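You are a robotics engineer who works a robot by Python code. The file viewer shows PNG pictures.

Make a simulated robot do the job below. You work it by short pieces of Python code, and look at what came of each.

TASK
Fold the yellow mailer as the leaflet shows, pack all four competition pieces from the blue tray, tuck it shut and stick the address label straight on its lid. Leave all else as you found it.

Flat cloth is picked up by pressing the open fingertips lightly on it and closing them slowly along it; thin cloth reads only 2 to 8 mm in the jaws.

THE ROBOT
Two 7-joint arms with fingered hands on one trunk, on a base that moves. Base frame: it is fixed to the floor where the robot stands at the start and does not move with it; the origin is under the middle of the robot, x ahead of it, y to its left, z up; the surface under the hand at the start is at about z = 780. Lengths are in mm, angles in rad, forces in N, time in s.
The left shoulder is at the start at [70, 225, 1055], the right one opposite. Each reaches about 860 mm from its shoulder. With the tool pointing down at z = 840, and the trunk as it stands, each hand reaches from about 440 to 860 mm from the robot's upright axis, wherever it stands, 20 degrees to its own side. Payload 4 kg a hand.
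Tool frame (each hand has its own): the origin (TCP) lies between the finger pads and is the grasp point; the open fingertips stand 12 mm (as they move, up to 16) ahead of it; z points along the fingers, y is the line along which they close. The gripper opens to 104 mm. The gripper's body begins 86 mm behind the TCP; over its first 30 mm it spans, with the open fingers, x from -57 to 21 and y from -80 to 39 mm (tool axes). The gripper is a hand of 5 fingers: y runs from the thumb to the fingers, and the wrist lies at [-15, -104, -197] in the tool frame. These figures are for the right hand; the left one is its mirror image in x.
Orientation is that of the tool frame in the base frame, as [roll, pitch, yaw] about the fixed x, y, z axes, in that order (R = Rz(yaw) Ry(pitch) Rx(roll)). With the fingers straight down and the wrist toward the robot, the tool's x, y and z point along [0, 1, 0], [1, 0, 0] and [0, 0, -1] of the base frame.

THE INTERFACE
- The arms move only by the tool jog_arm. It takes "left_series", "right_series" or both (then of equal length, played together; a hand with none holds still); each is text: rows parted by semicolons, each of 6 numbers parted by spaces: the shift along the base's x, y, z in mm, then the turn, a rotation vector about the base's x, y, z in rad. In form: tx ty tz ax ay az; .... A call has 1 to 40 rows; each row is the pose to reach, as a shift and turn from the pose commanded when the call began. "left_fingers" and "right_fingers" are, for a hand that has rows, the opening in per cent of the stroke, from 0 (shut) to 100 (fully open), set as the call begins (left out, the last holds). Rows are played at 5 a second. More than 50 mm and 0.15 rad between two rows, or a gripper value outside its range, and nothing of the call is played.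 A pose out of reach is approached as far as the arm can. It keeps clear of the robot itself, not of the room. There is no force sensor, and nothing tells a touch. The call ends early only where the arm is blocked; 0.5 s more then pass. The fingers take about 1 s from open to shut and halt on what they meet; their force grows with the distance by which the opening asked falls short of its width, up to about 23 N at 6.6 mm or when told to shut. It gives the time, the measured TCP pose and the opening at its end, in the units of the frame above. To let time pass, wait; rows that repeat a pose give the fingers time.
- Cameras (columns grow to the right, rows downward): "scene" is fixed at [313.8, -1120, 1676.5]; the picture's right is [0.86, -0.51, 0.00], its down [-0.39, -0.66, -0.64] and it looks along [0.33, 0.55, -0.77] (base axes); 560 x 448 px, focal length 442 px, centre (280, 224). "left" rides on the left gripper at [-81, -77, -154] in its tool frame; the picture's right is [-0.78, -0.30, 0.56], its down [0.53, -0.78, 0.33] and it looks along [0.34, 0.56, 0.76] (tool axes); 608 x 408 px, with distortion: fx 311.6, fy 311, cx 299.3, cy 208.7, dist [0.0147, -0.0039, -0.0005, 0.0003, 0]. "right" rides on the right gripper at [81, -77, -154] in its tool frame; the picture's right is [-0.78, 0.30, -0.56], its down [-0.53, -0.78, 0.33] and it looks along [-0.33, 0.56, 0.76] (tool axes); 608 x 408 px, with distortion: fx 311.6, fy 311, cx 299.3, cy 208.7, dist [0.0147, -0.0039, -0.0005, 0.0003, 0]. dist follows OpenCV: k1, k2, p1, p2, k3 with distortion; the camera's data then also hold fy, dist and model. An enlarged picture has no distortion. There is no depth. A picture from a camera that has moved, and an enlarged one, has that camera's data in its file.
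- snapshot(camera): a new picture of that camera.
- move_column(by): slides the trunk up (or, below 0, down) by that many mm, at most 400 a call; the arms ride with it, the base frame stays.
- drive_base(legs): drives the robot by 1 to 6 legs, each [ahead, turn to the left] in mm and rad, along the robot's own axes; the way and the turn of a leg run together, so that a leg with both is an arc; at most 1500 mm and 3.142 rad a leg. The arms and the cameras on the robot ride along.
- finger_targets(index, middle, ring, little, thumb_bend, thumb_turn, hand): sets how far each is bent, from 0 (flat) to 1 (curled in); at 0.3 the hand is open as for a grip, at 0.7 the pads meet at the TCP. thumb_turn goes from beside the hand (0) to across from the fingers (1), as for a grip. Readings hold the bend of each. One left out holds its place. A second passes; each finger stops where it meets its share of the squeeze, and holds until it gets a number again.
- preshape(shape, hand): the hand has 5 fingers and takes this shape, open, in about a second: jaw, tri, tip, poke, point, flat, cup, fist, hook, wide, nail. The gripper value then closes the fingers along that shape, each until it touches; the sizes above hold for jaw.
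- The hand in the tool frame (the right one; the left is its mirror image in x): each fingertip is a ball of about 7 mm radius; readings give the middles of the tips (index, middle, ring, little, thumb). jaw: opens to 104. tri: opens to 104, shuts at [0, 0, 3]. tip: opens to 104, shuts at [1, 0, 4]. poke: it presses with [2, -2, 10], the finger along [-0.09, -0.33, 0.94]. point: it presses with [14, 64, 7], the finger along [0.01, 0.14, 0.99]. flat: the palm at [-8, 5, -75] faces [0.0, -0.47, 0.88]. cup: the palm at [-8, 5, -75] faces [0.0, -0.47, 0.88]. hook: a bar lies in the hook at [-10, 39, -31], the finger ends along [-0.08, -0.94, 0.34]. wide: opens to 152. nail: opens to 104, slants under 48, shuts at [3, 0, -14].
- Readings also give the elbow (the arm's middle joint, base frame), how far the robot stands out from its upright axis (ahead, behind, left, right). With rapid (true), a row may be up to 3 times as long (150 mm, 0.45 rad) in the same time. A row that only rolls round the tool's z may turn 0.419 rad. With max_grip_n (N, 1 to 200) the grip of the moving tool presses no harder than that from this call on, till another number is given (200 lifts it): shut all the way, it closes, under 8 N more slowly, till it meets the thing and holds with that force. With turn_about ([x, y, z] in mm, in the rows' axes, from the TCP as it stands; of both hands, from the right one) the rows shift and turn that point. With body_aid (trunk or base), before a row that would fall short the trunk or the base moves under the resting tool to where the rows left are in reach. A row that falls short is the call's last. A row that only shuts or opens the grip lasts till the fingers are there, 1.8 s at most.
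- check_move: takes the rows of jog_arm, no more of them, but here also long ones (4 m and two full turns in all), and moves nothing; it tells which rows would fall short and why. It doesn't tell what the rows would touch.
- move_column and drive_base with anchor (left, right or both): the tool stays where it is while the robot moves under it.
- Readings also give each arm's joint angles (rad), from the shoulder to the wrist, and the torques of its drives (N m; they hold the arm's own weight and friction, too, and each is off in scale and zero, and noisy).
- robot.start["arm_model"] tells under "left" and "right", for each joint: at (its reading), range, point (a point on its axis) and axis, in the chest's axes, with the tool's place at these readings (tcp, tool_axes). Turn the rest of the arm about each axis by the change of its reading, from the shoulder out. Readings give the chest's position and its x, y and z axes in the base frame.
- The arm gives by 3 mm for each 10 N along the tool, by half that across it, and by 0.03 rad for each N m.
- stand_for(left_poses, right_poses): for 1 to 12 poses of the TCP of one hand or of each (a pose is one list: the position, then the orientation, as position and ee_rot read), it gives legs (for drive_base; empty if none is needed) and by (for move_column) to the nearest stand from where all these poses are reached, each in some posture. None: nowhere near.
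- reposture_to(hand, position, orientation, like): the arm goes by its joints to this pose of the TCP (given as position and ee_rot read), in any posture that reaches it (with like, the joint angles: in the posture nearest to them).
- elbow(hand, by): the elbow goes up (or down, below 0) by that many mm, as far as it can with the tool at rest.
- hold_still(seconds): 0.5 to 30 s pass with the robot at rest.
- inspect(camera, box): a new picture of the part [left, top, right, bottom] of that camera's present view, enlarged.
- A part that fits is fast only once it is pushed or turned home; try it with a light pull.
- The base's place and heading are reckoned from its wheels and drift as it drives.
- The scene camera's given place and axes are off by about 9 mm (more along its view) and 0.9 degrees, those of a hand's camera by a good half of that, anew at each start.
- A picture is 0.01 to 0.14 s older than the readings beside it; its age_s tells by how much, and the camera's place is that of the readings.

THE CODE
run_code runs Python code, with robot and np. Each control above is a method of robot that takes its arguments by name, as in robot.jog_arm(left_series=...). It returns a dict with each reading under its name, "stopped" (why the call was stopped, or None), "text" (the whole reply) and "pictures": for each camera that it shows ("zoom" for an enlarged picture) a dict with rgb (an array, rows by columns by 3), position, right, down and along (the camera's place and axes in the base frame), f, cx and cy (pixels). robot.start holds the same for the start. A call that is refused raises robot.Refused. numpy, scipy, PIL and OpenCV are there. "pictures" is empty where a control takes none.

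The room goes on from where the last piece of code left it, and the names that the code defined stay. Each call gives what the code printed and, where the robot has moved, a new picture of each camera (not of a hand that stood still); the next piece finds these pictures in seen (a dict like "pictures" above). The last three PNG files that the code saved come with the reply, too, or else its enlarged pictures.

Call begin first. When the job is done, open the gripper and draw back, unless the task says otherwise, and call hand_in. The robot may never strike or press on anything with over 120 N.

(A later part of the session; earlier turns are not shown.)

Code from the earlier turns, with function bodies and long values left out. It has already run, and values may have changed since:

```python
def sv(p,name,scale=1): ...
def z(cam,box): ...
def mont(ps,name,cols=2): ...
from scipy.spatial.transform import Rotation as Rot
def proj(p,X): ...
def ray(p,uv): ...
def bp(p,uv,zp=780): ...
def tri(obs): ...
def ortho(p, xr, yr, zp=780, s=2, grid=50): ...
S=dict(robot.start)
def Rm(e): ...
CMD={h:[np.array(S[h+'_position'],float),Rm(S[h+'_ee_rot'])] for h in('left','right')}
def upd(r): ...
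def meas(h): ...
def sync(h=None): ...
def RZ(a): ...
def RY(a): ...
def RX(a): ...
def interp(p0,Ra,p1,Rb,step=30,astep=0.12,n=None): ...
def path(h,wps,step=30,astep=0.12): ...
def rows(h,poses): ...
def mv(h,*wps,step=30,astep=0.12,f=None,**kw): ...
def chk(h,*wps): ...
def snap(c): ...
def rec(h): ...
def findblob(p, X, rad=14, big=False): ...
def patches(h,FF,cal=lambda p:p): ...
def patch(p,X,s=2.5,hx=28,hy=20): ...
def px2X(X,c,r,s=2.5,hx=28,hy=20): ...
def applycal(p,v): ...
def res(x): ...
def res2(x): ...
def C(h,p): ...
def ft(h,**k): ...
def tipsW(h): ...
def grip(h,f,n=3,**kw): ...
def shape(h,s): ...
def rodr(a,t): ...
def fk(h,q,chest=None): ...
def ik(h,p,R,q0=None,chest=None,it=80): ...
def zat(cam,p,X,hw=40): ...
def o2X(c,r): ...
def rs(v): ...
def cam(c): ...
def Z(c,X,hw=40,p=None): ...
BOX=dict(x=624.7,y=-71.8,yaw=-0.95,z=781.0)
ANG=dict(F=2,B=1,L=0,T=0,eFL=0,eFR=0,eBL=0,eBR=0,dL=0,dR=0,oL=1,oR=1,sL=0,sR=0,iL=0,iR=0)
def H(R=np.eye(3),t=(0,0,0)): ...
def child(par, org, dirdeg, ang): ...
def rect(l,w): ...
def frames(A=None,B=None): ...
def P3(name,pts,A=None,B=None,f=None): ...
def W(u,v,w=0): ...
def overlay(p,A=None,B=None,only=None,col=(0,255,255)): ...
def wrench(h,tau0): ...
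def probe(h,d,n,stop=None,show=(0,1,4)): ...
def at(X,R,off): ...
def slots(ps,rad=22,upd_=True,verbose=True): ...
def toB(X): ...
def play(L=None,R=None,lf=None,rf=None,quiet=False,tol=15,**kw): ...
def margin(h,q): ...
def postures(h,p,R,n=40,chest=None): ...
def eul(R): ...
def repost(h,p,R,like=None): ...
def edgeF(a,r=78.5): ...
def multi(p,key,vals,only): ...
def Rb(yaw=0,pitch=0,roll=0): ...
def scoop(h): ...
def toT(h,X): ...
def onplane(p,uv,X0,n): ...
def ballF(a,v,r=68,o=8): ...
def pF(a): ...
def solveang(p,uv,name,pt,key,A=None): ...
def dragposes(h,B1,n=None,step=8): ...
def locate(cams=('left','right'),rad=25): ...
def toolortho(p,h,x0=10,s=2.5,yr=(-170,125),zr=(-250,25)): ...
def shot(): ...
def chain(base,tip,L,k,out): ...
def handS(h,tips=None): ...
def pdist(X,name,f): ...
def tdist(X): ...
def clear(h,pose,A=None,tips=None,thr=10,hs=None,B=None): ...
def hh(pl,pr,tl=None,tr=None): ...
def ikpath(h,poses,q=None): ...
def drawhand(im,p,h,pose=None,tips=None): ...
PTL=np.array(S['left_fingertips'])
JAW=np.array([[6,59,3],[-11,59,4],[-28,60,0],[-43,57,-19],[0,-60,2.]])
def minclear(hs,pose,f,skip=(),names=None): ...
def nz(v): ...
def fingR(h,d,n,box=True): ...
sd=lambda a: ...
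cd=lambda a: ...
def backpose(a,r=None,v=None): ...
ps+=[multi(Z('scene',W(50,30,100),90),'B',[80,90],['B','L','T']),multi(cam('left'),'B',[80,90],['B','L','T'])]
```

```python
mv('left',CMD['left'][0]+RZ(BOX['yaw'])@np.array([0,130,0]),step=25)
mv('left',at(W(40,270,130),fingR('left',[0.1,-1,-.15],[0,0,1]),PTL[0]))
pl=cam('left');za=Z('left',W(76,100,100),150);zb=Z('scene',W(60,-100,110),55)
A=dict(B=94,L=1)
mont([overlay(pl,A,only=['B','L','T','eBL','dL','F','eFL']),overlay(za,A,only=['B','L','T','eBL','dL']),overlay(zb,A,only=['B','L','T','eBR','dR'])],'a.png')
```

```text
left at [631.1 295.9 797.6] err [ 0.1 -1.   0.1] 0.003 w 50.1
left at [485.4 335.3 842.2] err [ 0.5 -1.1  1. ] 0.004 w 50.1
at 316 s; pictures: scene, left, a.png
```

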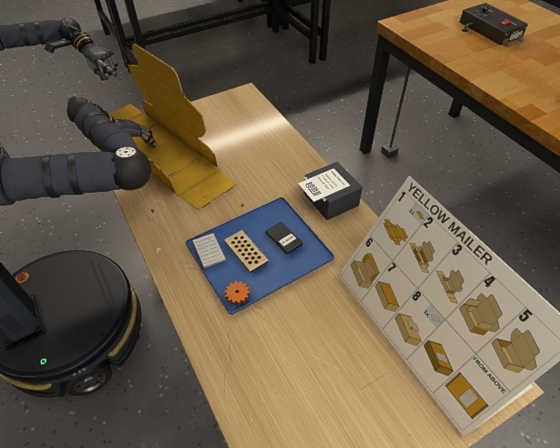

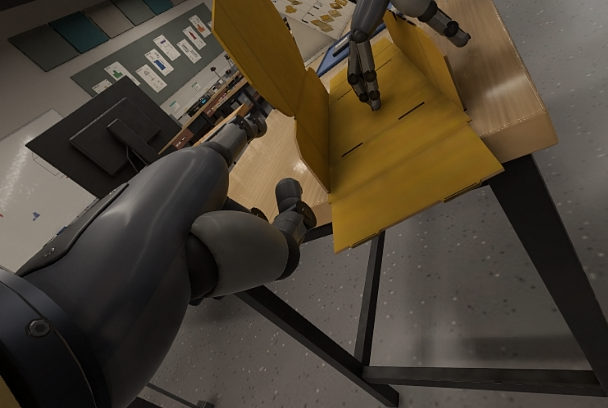

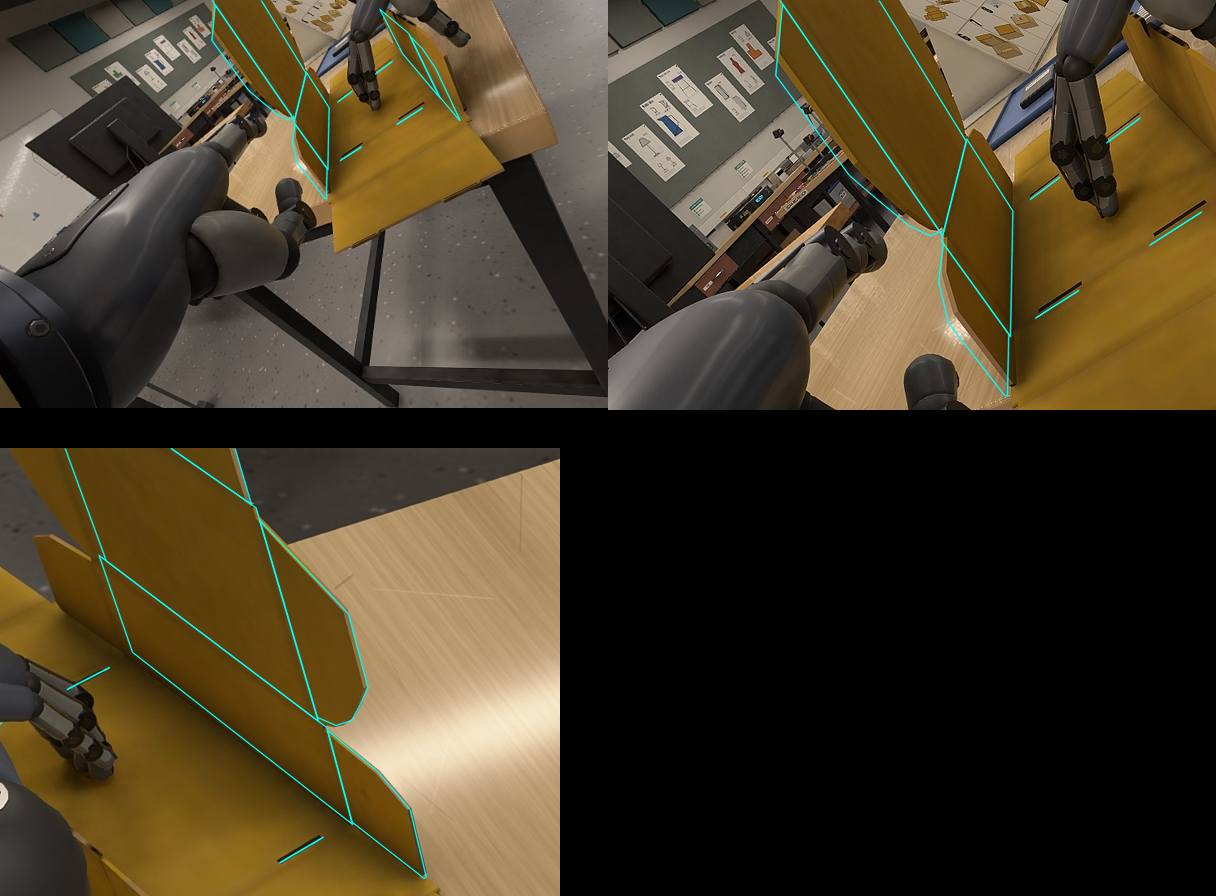

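```python
ANG.update(B=94,L=1,dL=4,eBL=3)
def backpose2(a,r=95,v=88,o=9):
    N=np.array([-sd(a),0,cd(a)]);e=np.array([cd(a),0,sd(a)]);inc=14
    d=np.array([0,-1,0])*cd(inc)-N*sd(inc)
    return at(W(*(np.array([76,v,0])+e*r+N*o)),fingR('left',d,-N*cd(25)+e*sd(25)),PTL[0])
q=None
for a,v in[(105,220),(105,88),(90,88),(70,88),(50,88),(44,88)]:
    pose=backpose2(a,v=v);o,q=ikpath('left',[pose],q);print(a,o,q.round(2),clear('left',pose,dict(B=min(a,94)),PTL,thr=6),hh(pose,CMD['right'],PTL))
```

```text
105 [(0.1, 0.06)] [ 0.41  1.23 -0.76  1.63  2.8  -1.   -0.94]  index3/index1:168
105 [(0.0, 0.3)] [ 0.59  0.99 -0.91  1.74  2.56 -0.71 -0.71] little1/eBL:4.5 thumb3/index1:65
90 [(0.0, 0.26)] [ 0.7   0.99 -0.98  1.69  2.6  -0.77 -0.45] little1/eBL:-3.4 palm/eBL:-2.2 ring1/eBL:-0.1 index3/L:0.7 index2/L:1.4 index2/dL:2.3 index3/dL:3.6 index1/dL:4.5 thumb3/index1:76
70 [(0.0, 0.19)] [ 0.83  0.96 -1.06  1.57  2.67 -0.87 -0.12] little1/eBL:-3.4 palm/eBL:-2.2 ring1/eBL:-0.1 index3/L:0.7 index2/L:1.4 index2/dL:2.3 index3/dL:3.6 index1/dL:4.5 thumb3/index1:99
50 [(0.0, 0.11)] [ 0.93  0.9  -1.13  1.42  2.75 -0.98  0.17] little1/eBL:-3.4 palm/eBL:-2.2 ring1/eBL:-0.1 index3/L:0.7 index2/L:1.4 index2/dL:2.3 index3/dL:3.6 index1/dL:4.5 ring1/index1:123
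44 [(0.3, 0.09)] [ 0.95  0.88 -1.15  1.37  2.77 -1.02  0.26] little1/eBL:-3.4 palm/eBL:-2.2 ring1/eBL:-0.1 index3/L:0.7 index2/L:1.4 index2/dL:2.3 index3/dL:3.6 index1/dL:4.5 ring1/index1:128
at 316 s; pictures: none, as the robot has not moved
```

```python
def backpose2(a,r=95,v=88,o=9):
    N=np.array([-sd(a),0,cd(a)]);e=np.array([cd(a),0,sd(a)]);inc=14
    d=np.array([0,-1,0])*cd(inc)-N*sd(inc)+e*.1
    return at(W(*(np.array([76,v,0])+e*r+N*o)),fingR('left',d,-N*cd(5)+e*sd(5)),PTL[0])
print(clear('left',backpose2(70),dict(B=70),PTL,thr=8))
mv('left',backpose2(106,v=250),step=40,astep=.14);mv('left',backpose2(104),step=25)
play(L=[backpose2(a) for a in np.arange(101,47,-3.)])
print(S['left_fingertips'][0],toB(tipsW('left')[0]).round(1))
ps=[multi(Z('scene',W(100,0,100),90),'B',[45,55],['B','L','T'])]
play(L=[backpose2(a) for a in np.arange(53,105,3.)]);upd(robot.hold_still(seconds=1))
slots([cam('right'),Z('scene',W(0,0),60)],rad=20)
ps+=[multi(Z('scene',W(50,-30,100),75),'B',[85,90],['B','L','T','dR','eBR'])]
mont(ps,'a.png')
```

```text
index3/L:0.7 index2/L:1.3 index2/dL:2.2 index3/dL:3.5 index1/dL:4.3
left at [415.3 263.6 822.5] err [ 0.4 -0.1 -0.3] 0.004 w 50.1
left at [453.3 106.5 827. ] err [0.1 0.2 0.2] 0.004 w 50.1
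left at [535.2 125.2 901. ] err [-0.6 -0.4 -0.7] 0.005 w 51.9
[-13.1, 97.4, -28.2] [129.1  89.6  79.4]
left at [452.7 104.3 827.4] err [-0.5 -2.   0.6] 0.002 w 50.2
box [520.1 -12.2  13.4] n 3 res 1.0
at 329 s; pictures: scene, left, a.png
```

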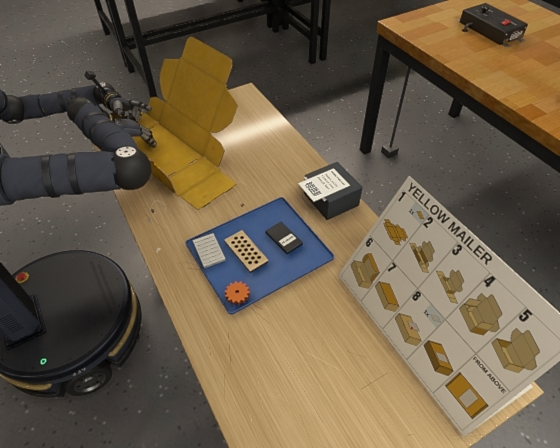

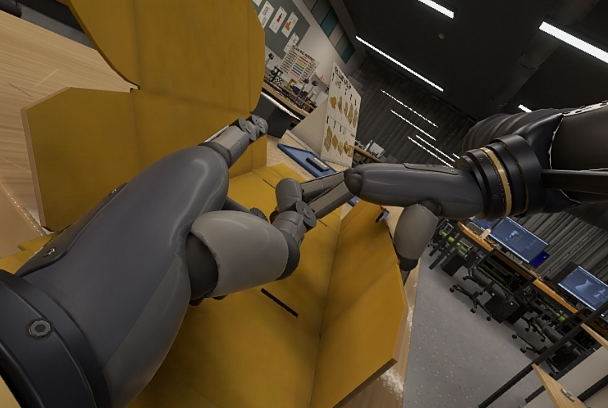

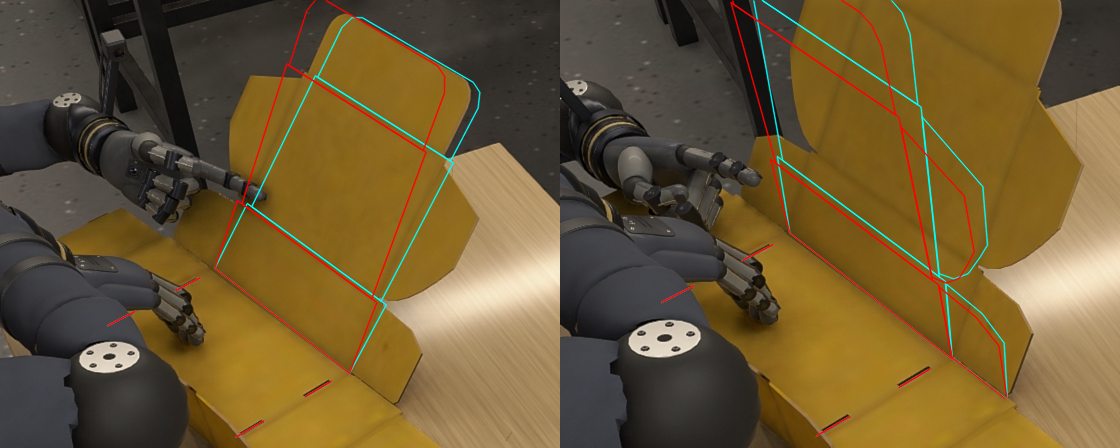

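```python
ANG.update(B=58,L=0)
mv('left',backpose2(106,v=250),step=30)
p1=backpose(44,69,v=225)
print(clear('left',p1,None,PTL,thr=15),clear('left',backpose(46,69),None,PTL,thr=15),clear('left',backpose(46,110),None,PTL,thr=15))
mv('left',backpose(80,110,v=260),backpose(46,110,v=230),step=40,astep=.14);mv('left',backpose(47,110),step=20)
play(L=[backpose(a) for a in list(np.arange(58,120,3.))+[121,123,125]])
def angB():
    t=toB(tipsW('left')[0]);r=np.hypot(t[0]-76,t[2]);return np.degrees(np.arctan2(t[2],t[0]-76)+np.arcsin(8/r))
a=125
while True:
    print(a,angB().round(1))
    if angB()>126 or a>135: break
    a+=1.5;play(L=[backpose(a)],quiet=True)
ps=[multi(Z('scene',W(0,30,100),90),'B',[120,130],['B','L','T'])]
play(L=[backpose(a,69) for a in np.arange(a-3,72,-3.)]);upd(robot.hold_still(seconds=1))
slots([cam('right'),Z('scene',W(0,0),60)],rad=20)
ps+=[multi(Z('scene',W(50,-30,100),75),'B',[85,90],['B','L','T','dR','eBR'])]
mont(ps,'a.png')
```

```text
left at [411.5 262.6 823.5] err [-0.9  0.3  0.7] 0.004 w 50.2
 thumb2/table:-29.2 thumb3/table:-27.6 middle2/table:-8.1 middle1/table:-3.5 ring1/table:0.9 ring2/table:0.9 middle3/table:7.2 thumb1/table:9.7 index2/B:14 thumb2/table:0.7 thumb3/table:1.9 cam/iL:7.3
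left at [656.1 306.9 775.8] err [ 0.1 -1.3 -0.5] 0.002 w 50.2
left at [687.8 171.  779.4] err [-0.7 -0.8  0.9] 0.002 w 50.2
Traceback (most recent call last):
  File "code57", line 7, in <module>
    play(L=[backpose(a) for a in list(np.arange(58,120,3.))+[121,123,125]])
    ~~~~^^^^^^^^^^^^^^^^^^^^^^^^^^^^^^^^^^^^^^^^^^^^^^^^^^^^^^^^^^^^^^^^^^^
  File "code23", line 16, in play
    r=upd(robot.jog_arm(**a))
          ~~~~~~~~~~~~~^^^^^
Refused: row 1 steps farther than a row can; nothing moved
at 337 s; pictures: scene, left
```

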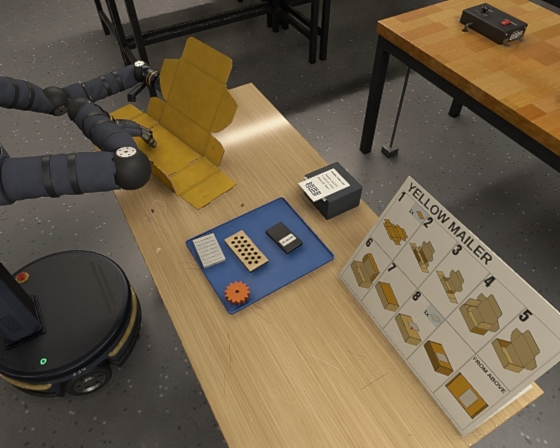

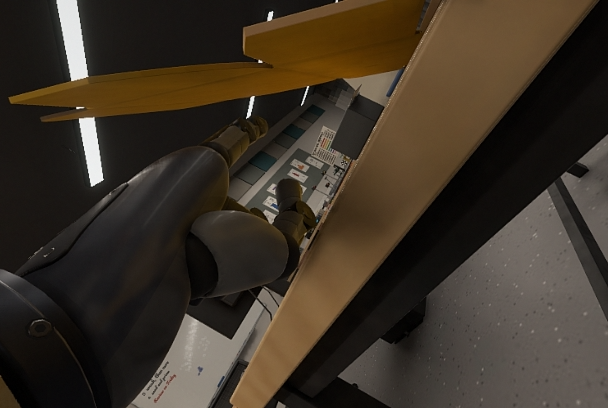

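```python
def tcheck(h,P,tmin):
    N,X,r=handS(h)
    for k,(p,R) in enumerate(P):
        d=tdist(X@R.T+p)-r
        if d.min()<tmin: raise RuntimeError('table clearance %s row %d %s %.1f'%(h,k,N[d.argmin()],d.min()))
def go(h,wps,step=30,astep=.12,f=None,tmin=0,**kw):
    P=path(h,wps,step,astep);tcheck(h,P,tmin)
    return play(L=P,lf=f,**kw) if h=='left' else play(R=P,rf=f,**kw)
def angB():
    t=toB(tipsW('left')[0]);r=np.hypot(t[0]-76,t[2]);return np.degrees(np.arctan2(t[2],t[0]-76)+np.arcsin(8/r))
go('left',[backpose(a) for a in list(np.arange(55,120,3.))+[121,123,125]],step=10)
a=125
while True:
    print(a,angB().round(1))
    if angB()>126 or a>135: break
    a+=1.5;play(L=[backpose(a)],quiet=True)
ps=[multi(Z('scene',W(0,30,100),90),'B',[120,130],['B','L','T'])]
go('left',[backpose(a,69) for a in np.arange(a-3,72,-3.)]);upd(robot.hold_still(seconds=1))
slots([cam('right'),Z('scene',W(0,0),60)],rad=20)
ps+=[multi(Z('scene',W(50,-30,100),75),'B',[85,90],['B','L','T','dR','eBR'])]
mont(ps,'a.png')
```

```text
left at [605.3 166.1 849.5] err [-1.1 -0.5  0.2] 0.005 w 52.5
125 120.1
126.5 124.3
128.0 118.5
129.5 126.8
left at [659.6 168.9 795.4] err [-1.1 -1.2  0.1] 0.005 w 50.4
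box [521.4 -11.6  13.3] n 3 res 0.7
at 351 s; pictures: scene, left, a.png
```

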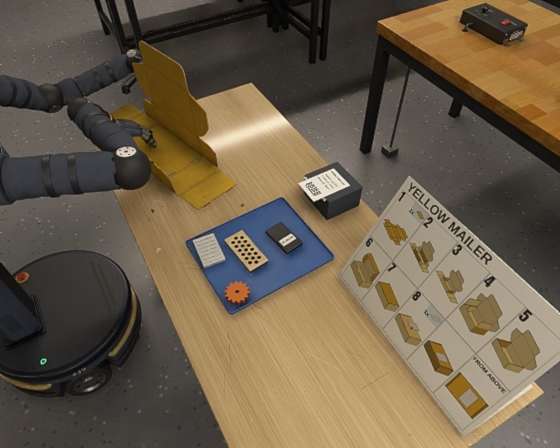

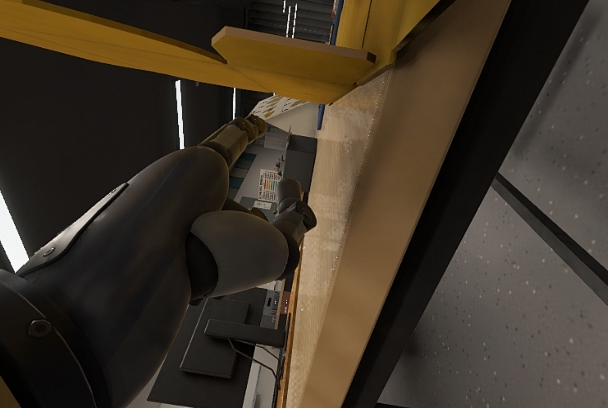

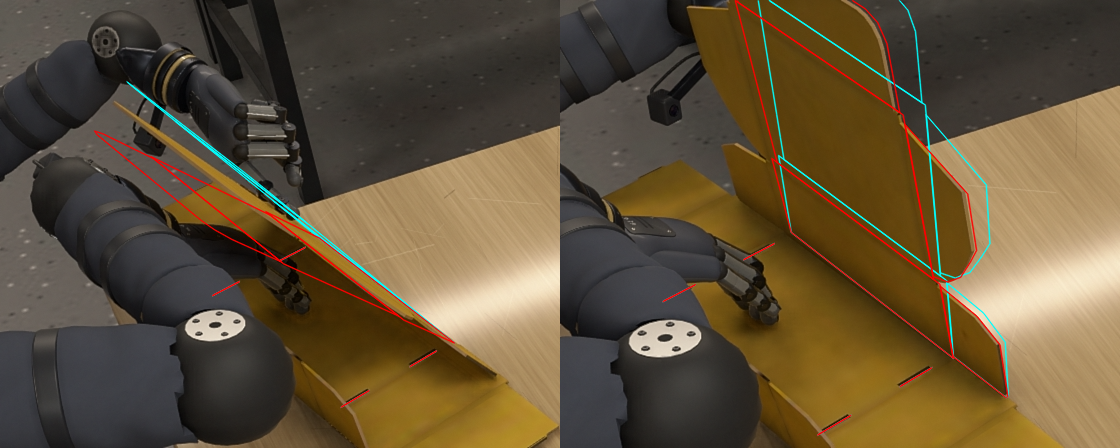

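```python
ANG.update(B=90,L=1)
def earpose(h,front,th,s=58,w=36,yawd=None,down=28,roll=0,o=8.5,tips=None):
    g=1 if h=='left' else -1;k=-1 if front else 1   # g: side, k: end
    X=np.array([76*k,117*g,w])+s*np.array([-sd(th)*k,cd(th)*g,0])+o*np.array([cd(th)*k,sd(th)*g,0])
    y=yawd  # finger heading: 0 = straight inward, + = towards the back
    d=np.array([sd(y)*cd(down),-g*cd(y)*cd(down),-sd(down)])
    R=fingR(h,d,[0,0,1]);R=Rot.from_rotvec(np.radians(roll)*g*(RZ(BOX['yaw'])@d)).as_matrix()@R
    T=PTL[0]*[g,1,1]
    return at(W(*X),R,T)
def eBLp(th,**k): return earpose('left',False,th,yawd=np.interp(th,[0,60,125],[-8,0,20]),**k)
q=None
for th in[-15,0,20,45,70,90,110,125]:
    pose=eBLp(th);o,q=ikpath('left',[pose],q);print(th,o,q[3].round(2),clear('left',pose,dict(eBL=max(th,0)),PTL,thr=10),hh(pose,CMD['right'],PTL))
```

```text
-15 [(0.0, 0.42)] 1.21  index3/index2:154
0 [(0.0, 0.43)] 1.29 index3/eBL:0.5 index2/eBL:1.3 index3/index2:147
20 [(0.0, 0.48)] 1.45 index3/eBL:0.5 index2/eBL:4.8 index3/index2:134
45 [(0.0, 0.56)] 1.63 index3/eBL:0.5 index2/eBL:8.4 index3/index2:113
70 [(0.0, 0.66)] 1.79 index3/eBL:0.5 index3/index2:89
90 [(0.0, 0.6)] 1.92 index3/eBL:0.5 index3/index2:69
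110 [(0.1, 0.51)] 2.01 index3/eBL:0.5 index3/index2:52
125 [(0.0, 0.46)] 2.05 index3/eBL:0.5 index3/index2:45
at 351 s; pictures: none, as the robot has not moved
```

```python
go('left',[eBLp(-20,w=60),eBLp(-12)],step=15,tmin=5)
go('left',[eBLp(t) for t in np.arange(-8,117,4.)],tmin=5)
def ear_ang(h,front):
    g=1 if h=='left' else -1;k=-1 if front else 1;t=toB(tipsW(h)[0]);a=-(t[0]-76*k)*k;b=(t[1]-117*g)*g
    return round(float(np.degrees(np.arctan2(a,b)+np.arcsin(8/np.hypot(a,b)))),1)
print(ear_ang('left',False))
ps=[multi(Z('scene',W(40,110,40),40),'eBL',[105,115],['eBL','B'])]
go('left',[eBLp(t) for t in np.arange(110,49,-6.)],tmin=5)
ps+=[multi(Z('scene',W(40,110,40),40),'eBL',[65,75,85],['eBL','B']),multi(cam('right'),'eBL',[65,75,85],['eBL','B']),multi(cam('left'),'eBL',[65,75,85],['eBL','B'])]
mont(ps,'a.png')
```

```text
left at [577.9 272.7 777.3] err [ 0.2 -0.9  0.7] 0.004 w 50.4
left at [479.5 176.3 778.1] err [ 0.2 -0.7  1.5] 0.005 w 46.0
106.9
left at [510.1 248.9 777. ] err [-1.3  0.3  0.4] 0.006 w 50.4
at 363 s; pictures: scene, left, a.png
```

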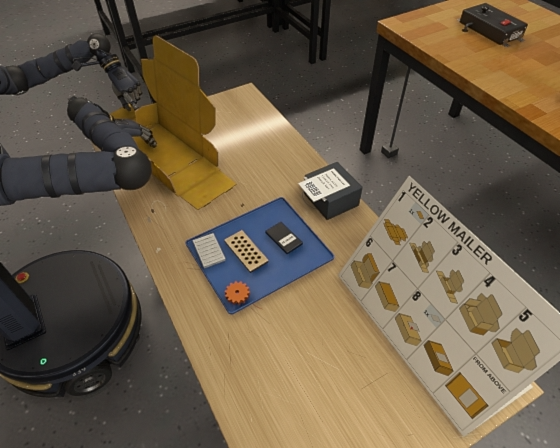

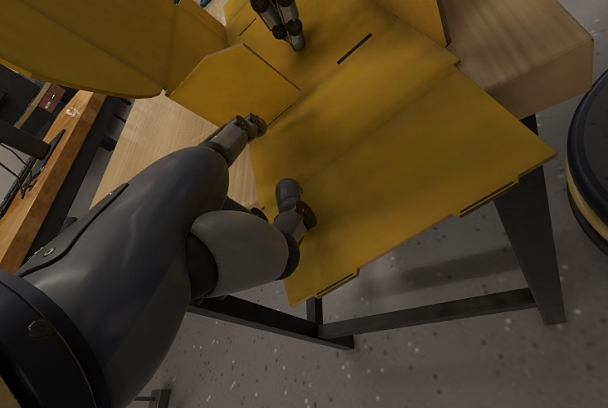

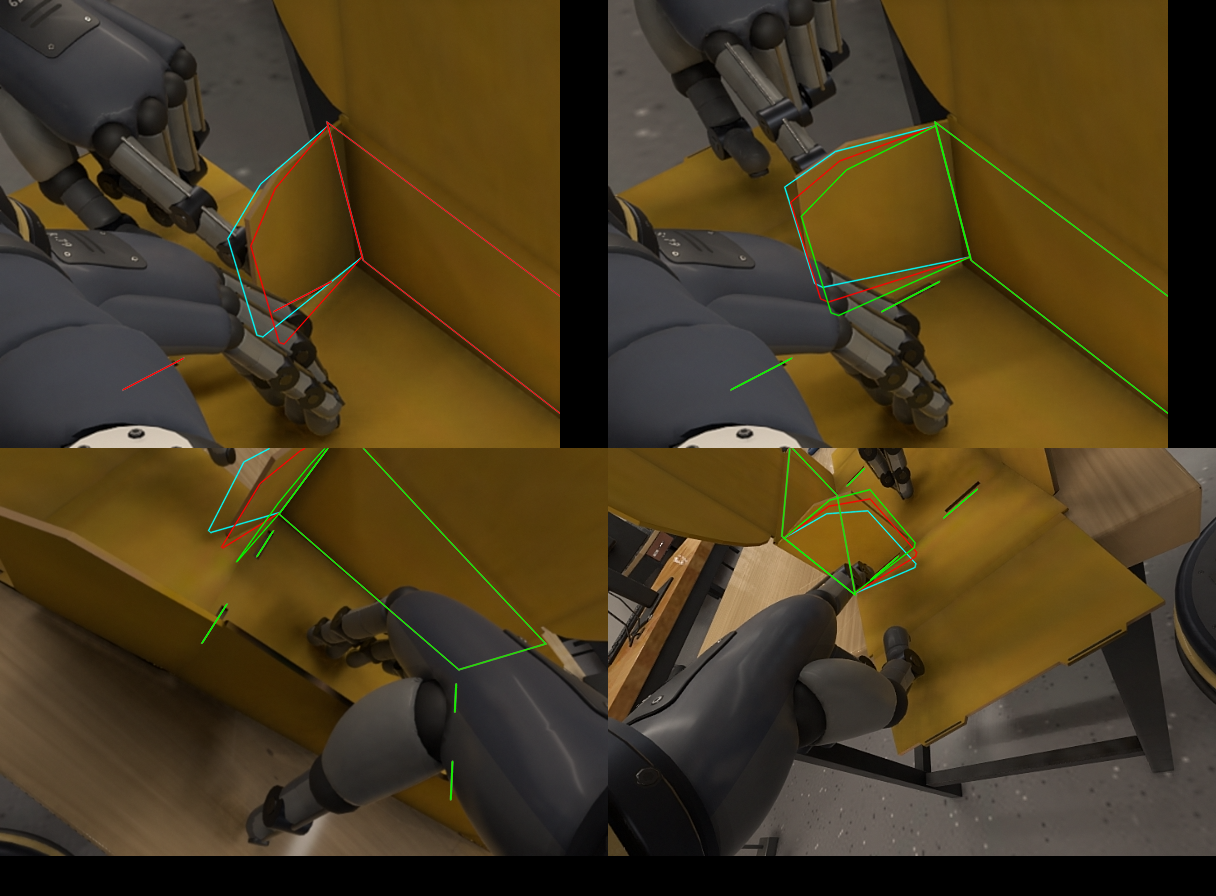

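```python
ANG.update(B=82,L=0,eBL=70)
def eBL2(th): return earpose('left',False,th,s=np.interp(th,[60,130],[46,64]),w=21,down=40,yawd=np.interp(th,[60,125],[5,22]))
for th in[60,90,110,132]:
    pose=eBL2(th);print(th,ikpath('left',[pose])[0],clear('left',pose,dict(eBL=max(th,70),B=86),PTL,thr=12),hh(pose,CMD['right'],PTL))
go('left',[eBL2(52)],step=12,tmin=5)
go('left',[eBL2(t) for t in np.arange(56,131,3.)],tmin=5)
print(ear_ang('left',False),S['left_fingertips'][0])
ps=[multi(Z('scene',W(40,110,40),40),'eBL',[115,125],['eBL','B'])]
go('left',[eBL2(t) for t in np.arange(124,55,-6.)],tmin=5)
ps+=[multi(Z('scene',W(40,110,40),40),'eBL',[75,85,95],['eBL','B']),multi(cam('right'),'eBL',[75,85,95],['eBL','B']),multi(Z('scene',W(50,-30,100),75),'B',[75,82],['B','L','T','dR','eBR'])]
mont(ps,'a.png')
```

```text
60 [(0.0, 0.54)] index3/eBL:7.9 index3/index2:98
90 [(0.1, 0.57)] index3/eBL:0.5 index2/eBL:9.3 index3/index2:70
110 [(0.0, 0.49)] index3/eBL:1 index2/eBL:10.2 index3/index2:50
132 [(0.2, 0.47)] index3/eBL:1.4 index2/eBL:10.3 index3/index2:36
left at [508.9 246.3 782.5] err [ 0.2 -0.1  0.3] 0.003 w 50.4
left at [472.5 163.9 783.2] err [ 0.1 -0.6  1. ] 0.004 w 52.3
125.6 [-15.7, 97.5, -28.3]
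left at [503.6 240.4 783.4] err [-2.5 -1.8  1.2] 0.005 w 51.8
at 373 s; pictures: scene, left, a.png
```

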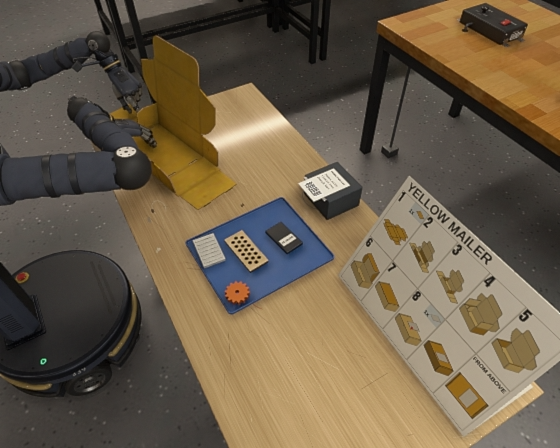

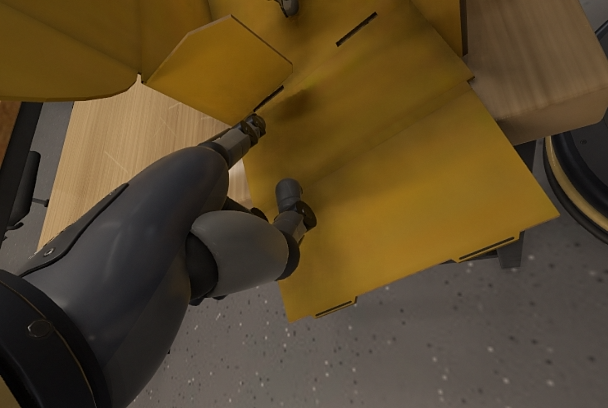

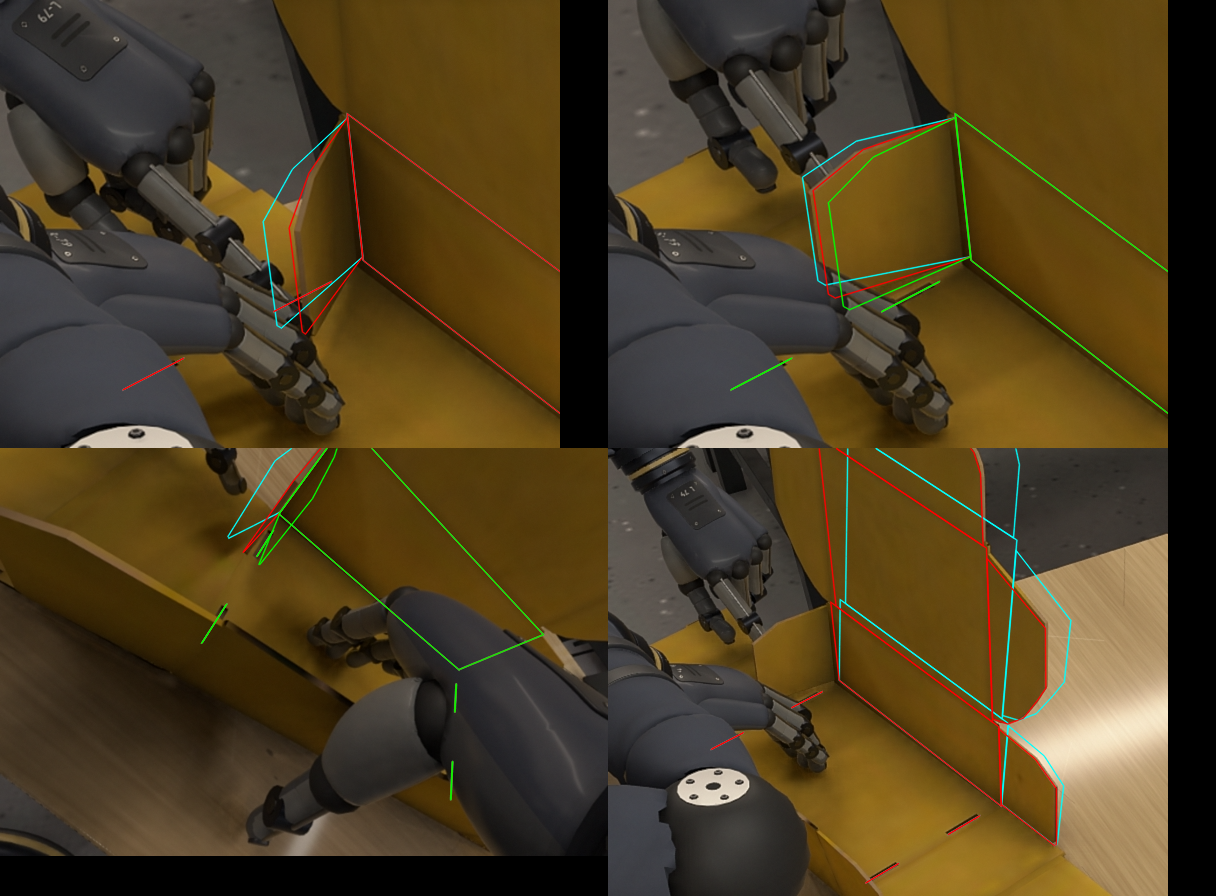

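```python
ANG.update(eBL=86)
def eFp(h,th): return earpose(h,True,th,s=np.interp(th,[0,55,130],[56,48,64]),w=21,down=40,yawd=np.interp(th,[0,60,125],[14,8,-8]))
holdR=at(W(-12,-25,8.5),Rb(0,3),JAW[1])
for th in[-20,0,30,60,90,110,130]:
    pose=eFp('left',th);print(th,ikpath('left',[pose])[0],clear('left',pose,dict(eFL=max(th,0)),PTL,thr=12),hh(pose,holdR,PTL))
mv('right',CMD['right'][0]+[0,0,20],step=6);mv('right',(holdR[0]+[0,0,10],holdR[1]));mv('right',holdR[0]+[0,0,-7],step=4)
p1=eFp('left',-22);Bm=RZ(BOX['yaw'])
go('left',[CMD['left'][0]+Bm@[0,70,20],(p1[0]+Bm@[0,55,20],p1[1]),p1],tmin=5)
slots([cam('right'),cam('left'),Z('scene',W(0,0),60)],rad=20)
mont([overlay(cam('left'),only=['F','eFL','base']),overlay(Z('scene',W(-60,110,40),50),only=['F','eFL','base'])],'a.png')
```

```text
-20 [(0.0, 0.11)]  index1/cam:152
0 [(0.0, 0.17)] index3/eFL:-0.2 index2/eFL:0.7 index1/eFL:8.2 index1/cam:160
30 [(0.1, 0.3)] index3/eFL:-0.1 index2/eFL:5.1 index3/index2:162
60 [(0.0, 0.4)] index3/eFL:0.1 index2/eFL:8.2 index3/index2:142
90 [(0.0, 0.55)] index3/eFL:0.5 index2/eFL:9.5 index3/index2:118
110 [(0.0, 0.5)] index3/eFL:0.7 index2/eFL:9.6 index3/index2:97
130 [(0.1, 0.48)] index3/eFL:0.9 index2/eFL:8.8 middle1/eBL:10.7 ring1/eBL:11.8 index3/index2:75
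right at [439.9  14.4 806.7] err [-0.2 -0.9 -0.9] 0.003 w 104.0
right at [455.1 -40.3 804.5] err [-0.7  1.2 -2.1] 0.000 w 104.0
right at [456.7 -40.2 795.7] err [0.9 1.3 6.1] 0.027 w 102.7
left at [343.5 220.5 781.8] err [-0.9 -0.1 -0.4] 0.007 w 53.1
box [520.5 -11.9  13.6] n 3 res 0.8
at 380 s; pictures: scene, right, left, a.png
```

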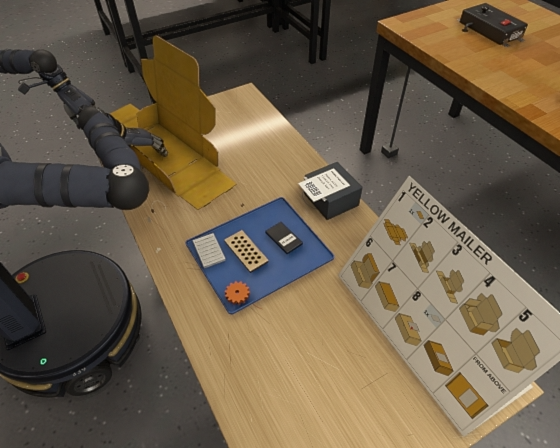

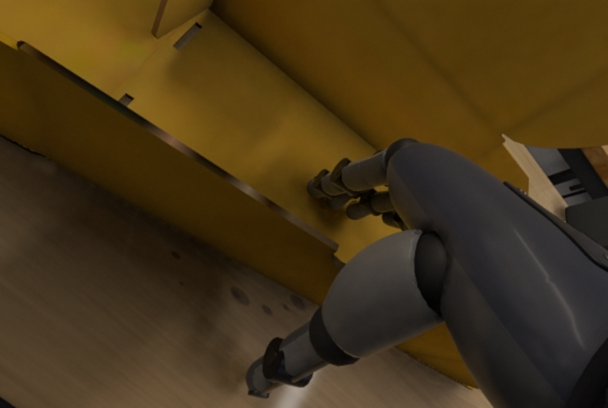

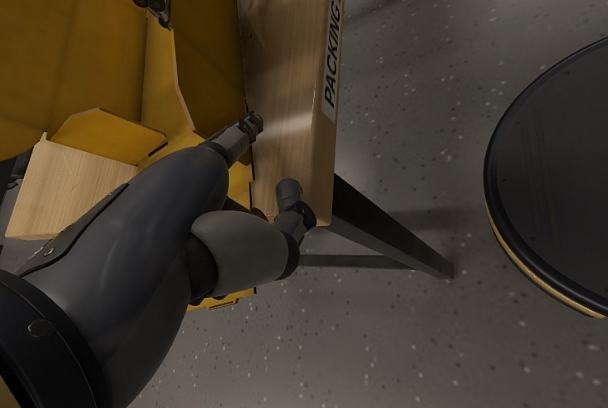

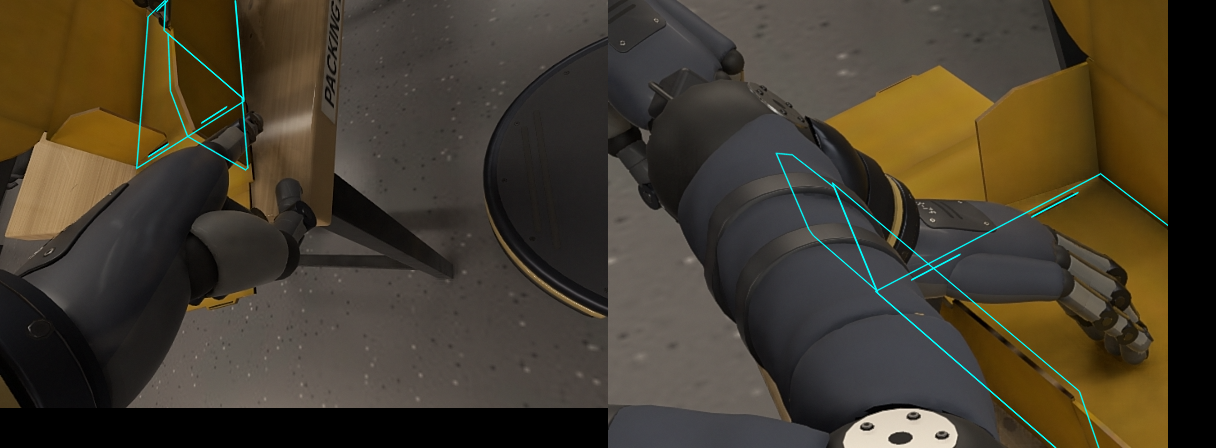

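```python
ANG.update(F=85)
go('left',[eFp('left',t) for t in np.arange(-18,131,3.)],tmin=5)
print(ear_ang('left',True),S['left_fingertips'][0])
ps=[multi(cam('left'),'eFL',[115,125],['eFL','F'])]
go('left',[eFp('left',t) for t in np.arange(124,55,-6.)],tmin=5)
ps+=[multi(cam('left'),'eFL',[75,85,95],['eFL','F']),multi(cam('right'),'eFL',[75,85,95],['eFL','F']),multi(Z('scene',W(-60,-120,40),40),'F',[80,85,90],['F','eFR'])]
mont(ps,'a.png')
```

```text
left at [464.9 198.1 782.2] err [-0.2 -0.4 -0. ] 0.002 w 48.9
left at [481.1 165.4 782.1] err [-0.1 -0.8 -0.1] 0.009 w 48.3
121.9 [-6.1, 93.9, -22.7]
left at [418.8 221.8 783.4] err [-0.6 -1.   1.2] 0.005 w 50.0
at 395 s; pictures: scene, left, a.png
```

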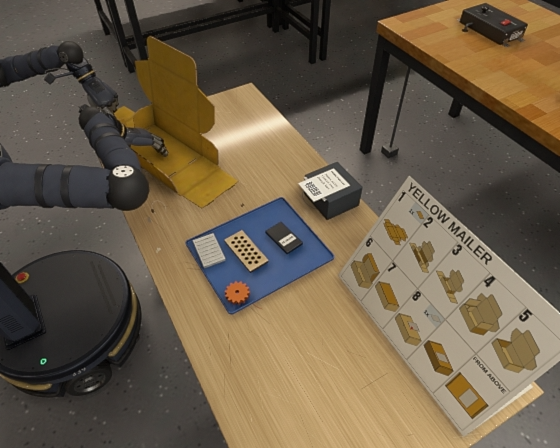

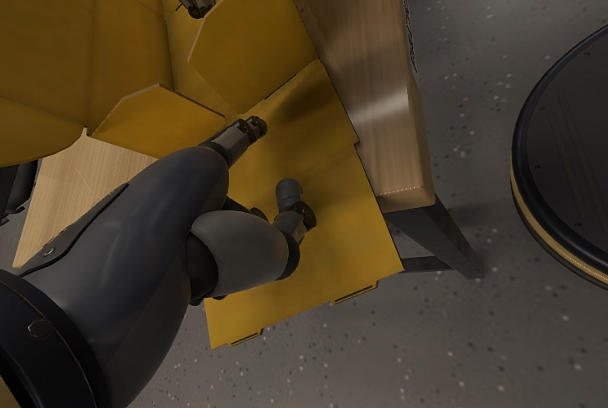

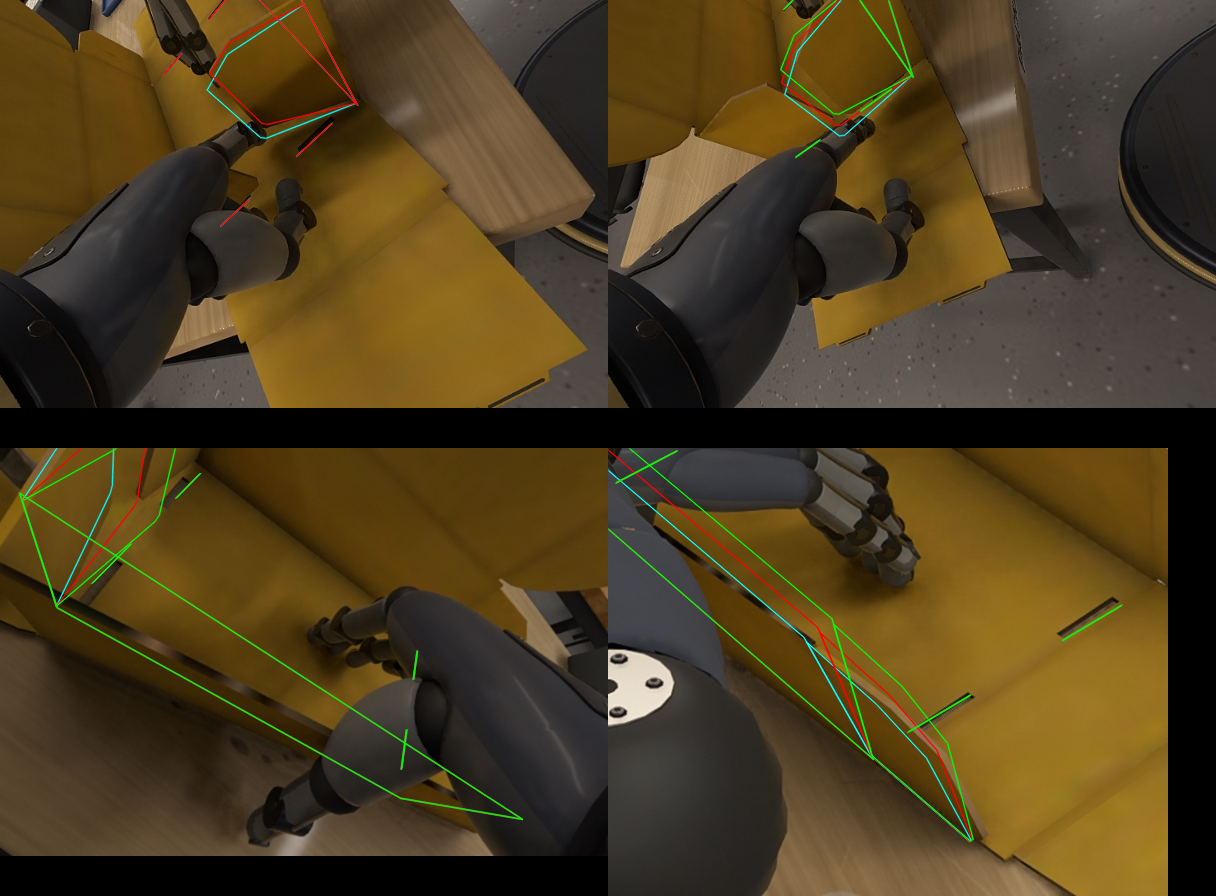

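```python
ANG.update(F=79,eFL=84)
go('left',[CMD['left'][0]+Bm@[0,60,30],CMD['left'][0]+Bm@[0,80,160]],tmin=5)
mv('right',CMD['right'][0]+[0,0,20],step=6);mv('right',CMD['right'][0]+[0,0,110],CMD['right'][0]+[-20,-200,150])
locate()
pl,pr,pz=cam('left'),cam('right'),Z('scene',W(0,0,60),70)
mont([overlay(pl),overlay(pr),overlay(pz),pz],'a.png')
```

```text
left at [399.8 300.8 943. ] err [-1.2  0.1  0.8] 0.004 w 49.9
right at [455.8 -41.5 809.6] err [-0.  0.  0.] 0.004 w 100.5
right at [ 437.  -240.8  960.3] err [1.2 0.7 0.7] 0.003 w 99.7
box [516.5 -12.5  16.8] n 3 res 1.7
at 401 s; pictures: scene, right, left, a.png
```

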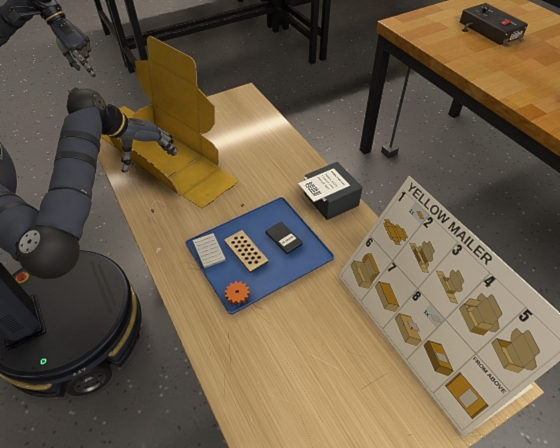

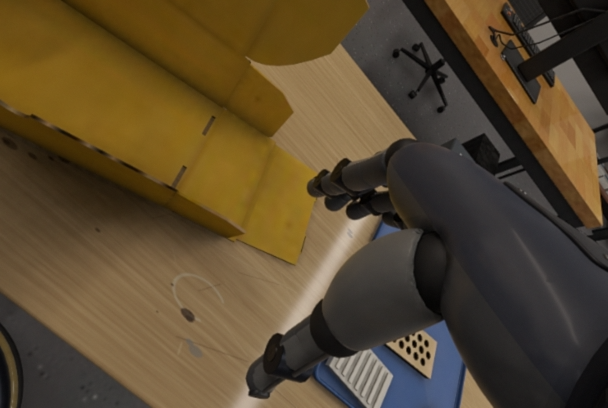

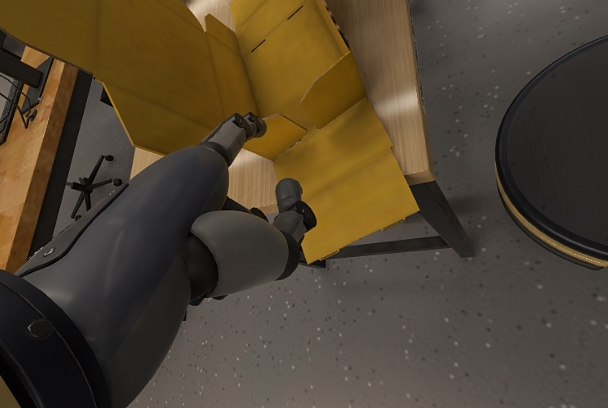

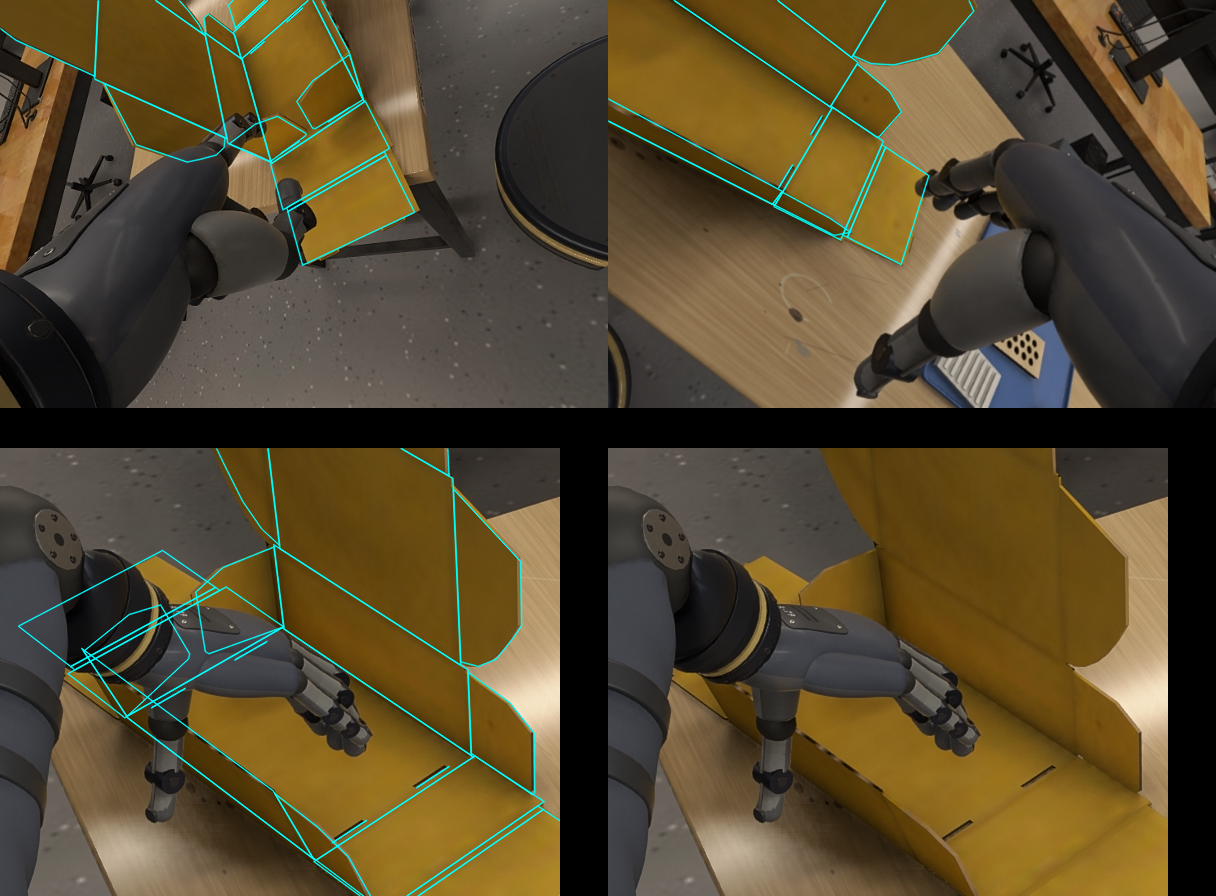

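```python
ANG.update(F=78)
def braceshape(h):
    shape(h,'nail');grip(h,42,n=7);ft(h,index=.3,middle=.3,ring=.3,little=.3);upd(robot.hold_still(seconds=3));T=np.array(S[h+'_fingertips']);print(T.tolist());return T
BR=braceshape('right')
def bracepose(h,T,v,ut=-84.5,pit=20):
    R=Rb(0,pit);D=(T-T[4])@R.T;low=D[:3,2].min()
    return at(W(ut,v,8.7-low),R,T[4])
pb=bracepose('right',BR,-25);print(clear('right',pb,dict(F=90),BR,thr=12),toB(BR@pb[1].T+pb[0]).round(1))
Bm=RZ(BOX['yaw'])
go('right',[(pb[0]+Bm@[-22,0,100],pb[1]),pb[0]+Bm@[-22,0,3]],tmin=2)
go('right',[pb[0]+Bm@[2,0,3]],step=4)
ps=[multi(cam('left'),'F',[78,84,90],['F','eFL','eFR'])]
go('right',[pb[0]+Bm@[-22,0,3]],step=4)
locate()
ps.append(multi(Z('scene',W(-60,-120,40),40),'F',[78,84,90],['F','eFR']))
mont(ps,'a.png')
```

```text
[[6.3, 51.8, 5.3], [-10.7, 59.4, 4.3], [-27.3, 46.7, -1.1], [-38.7, 30.6, -15.3], [0.8, -30.3, -15.2]]
thumb3/F:0.3 middle3/base:0.7 index3/base:2.4 middle3/table:2.7 index3/table:4.4 thumb2/F:9 ring3/base:10.1 [[-14.4 -19.5  10.4]
 [ -6.9 -36.5   8.7]
 [-17.  -53.1  18.1]
 [-27.2 -64.5  37. ]
 [-84.5 -25.   57.7]]
right at [444.7 -61.4 815.9] err [ 0.4 -0.1 -1.2] 0.003 w 75.1
right at [466.6 -54.3 815.9] err [-0.6  0.  -1.2] 0.003 w 75.1
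right at [444.6 -61.1 815.5] err [ 0.3  0.2 -1.6] 0.004 w 75.1
box [524.5  -8.5  18.1] n 2 res 0.1
at 415 s; pictures: scene, right, a.png
```

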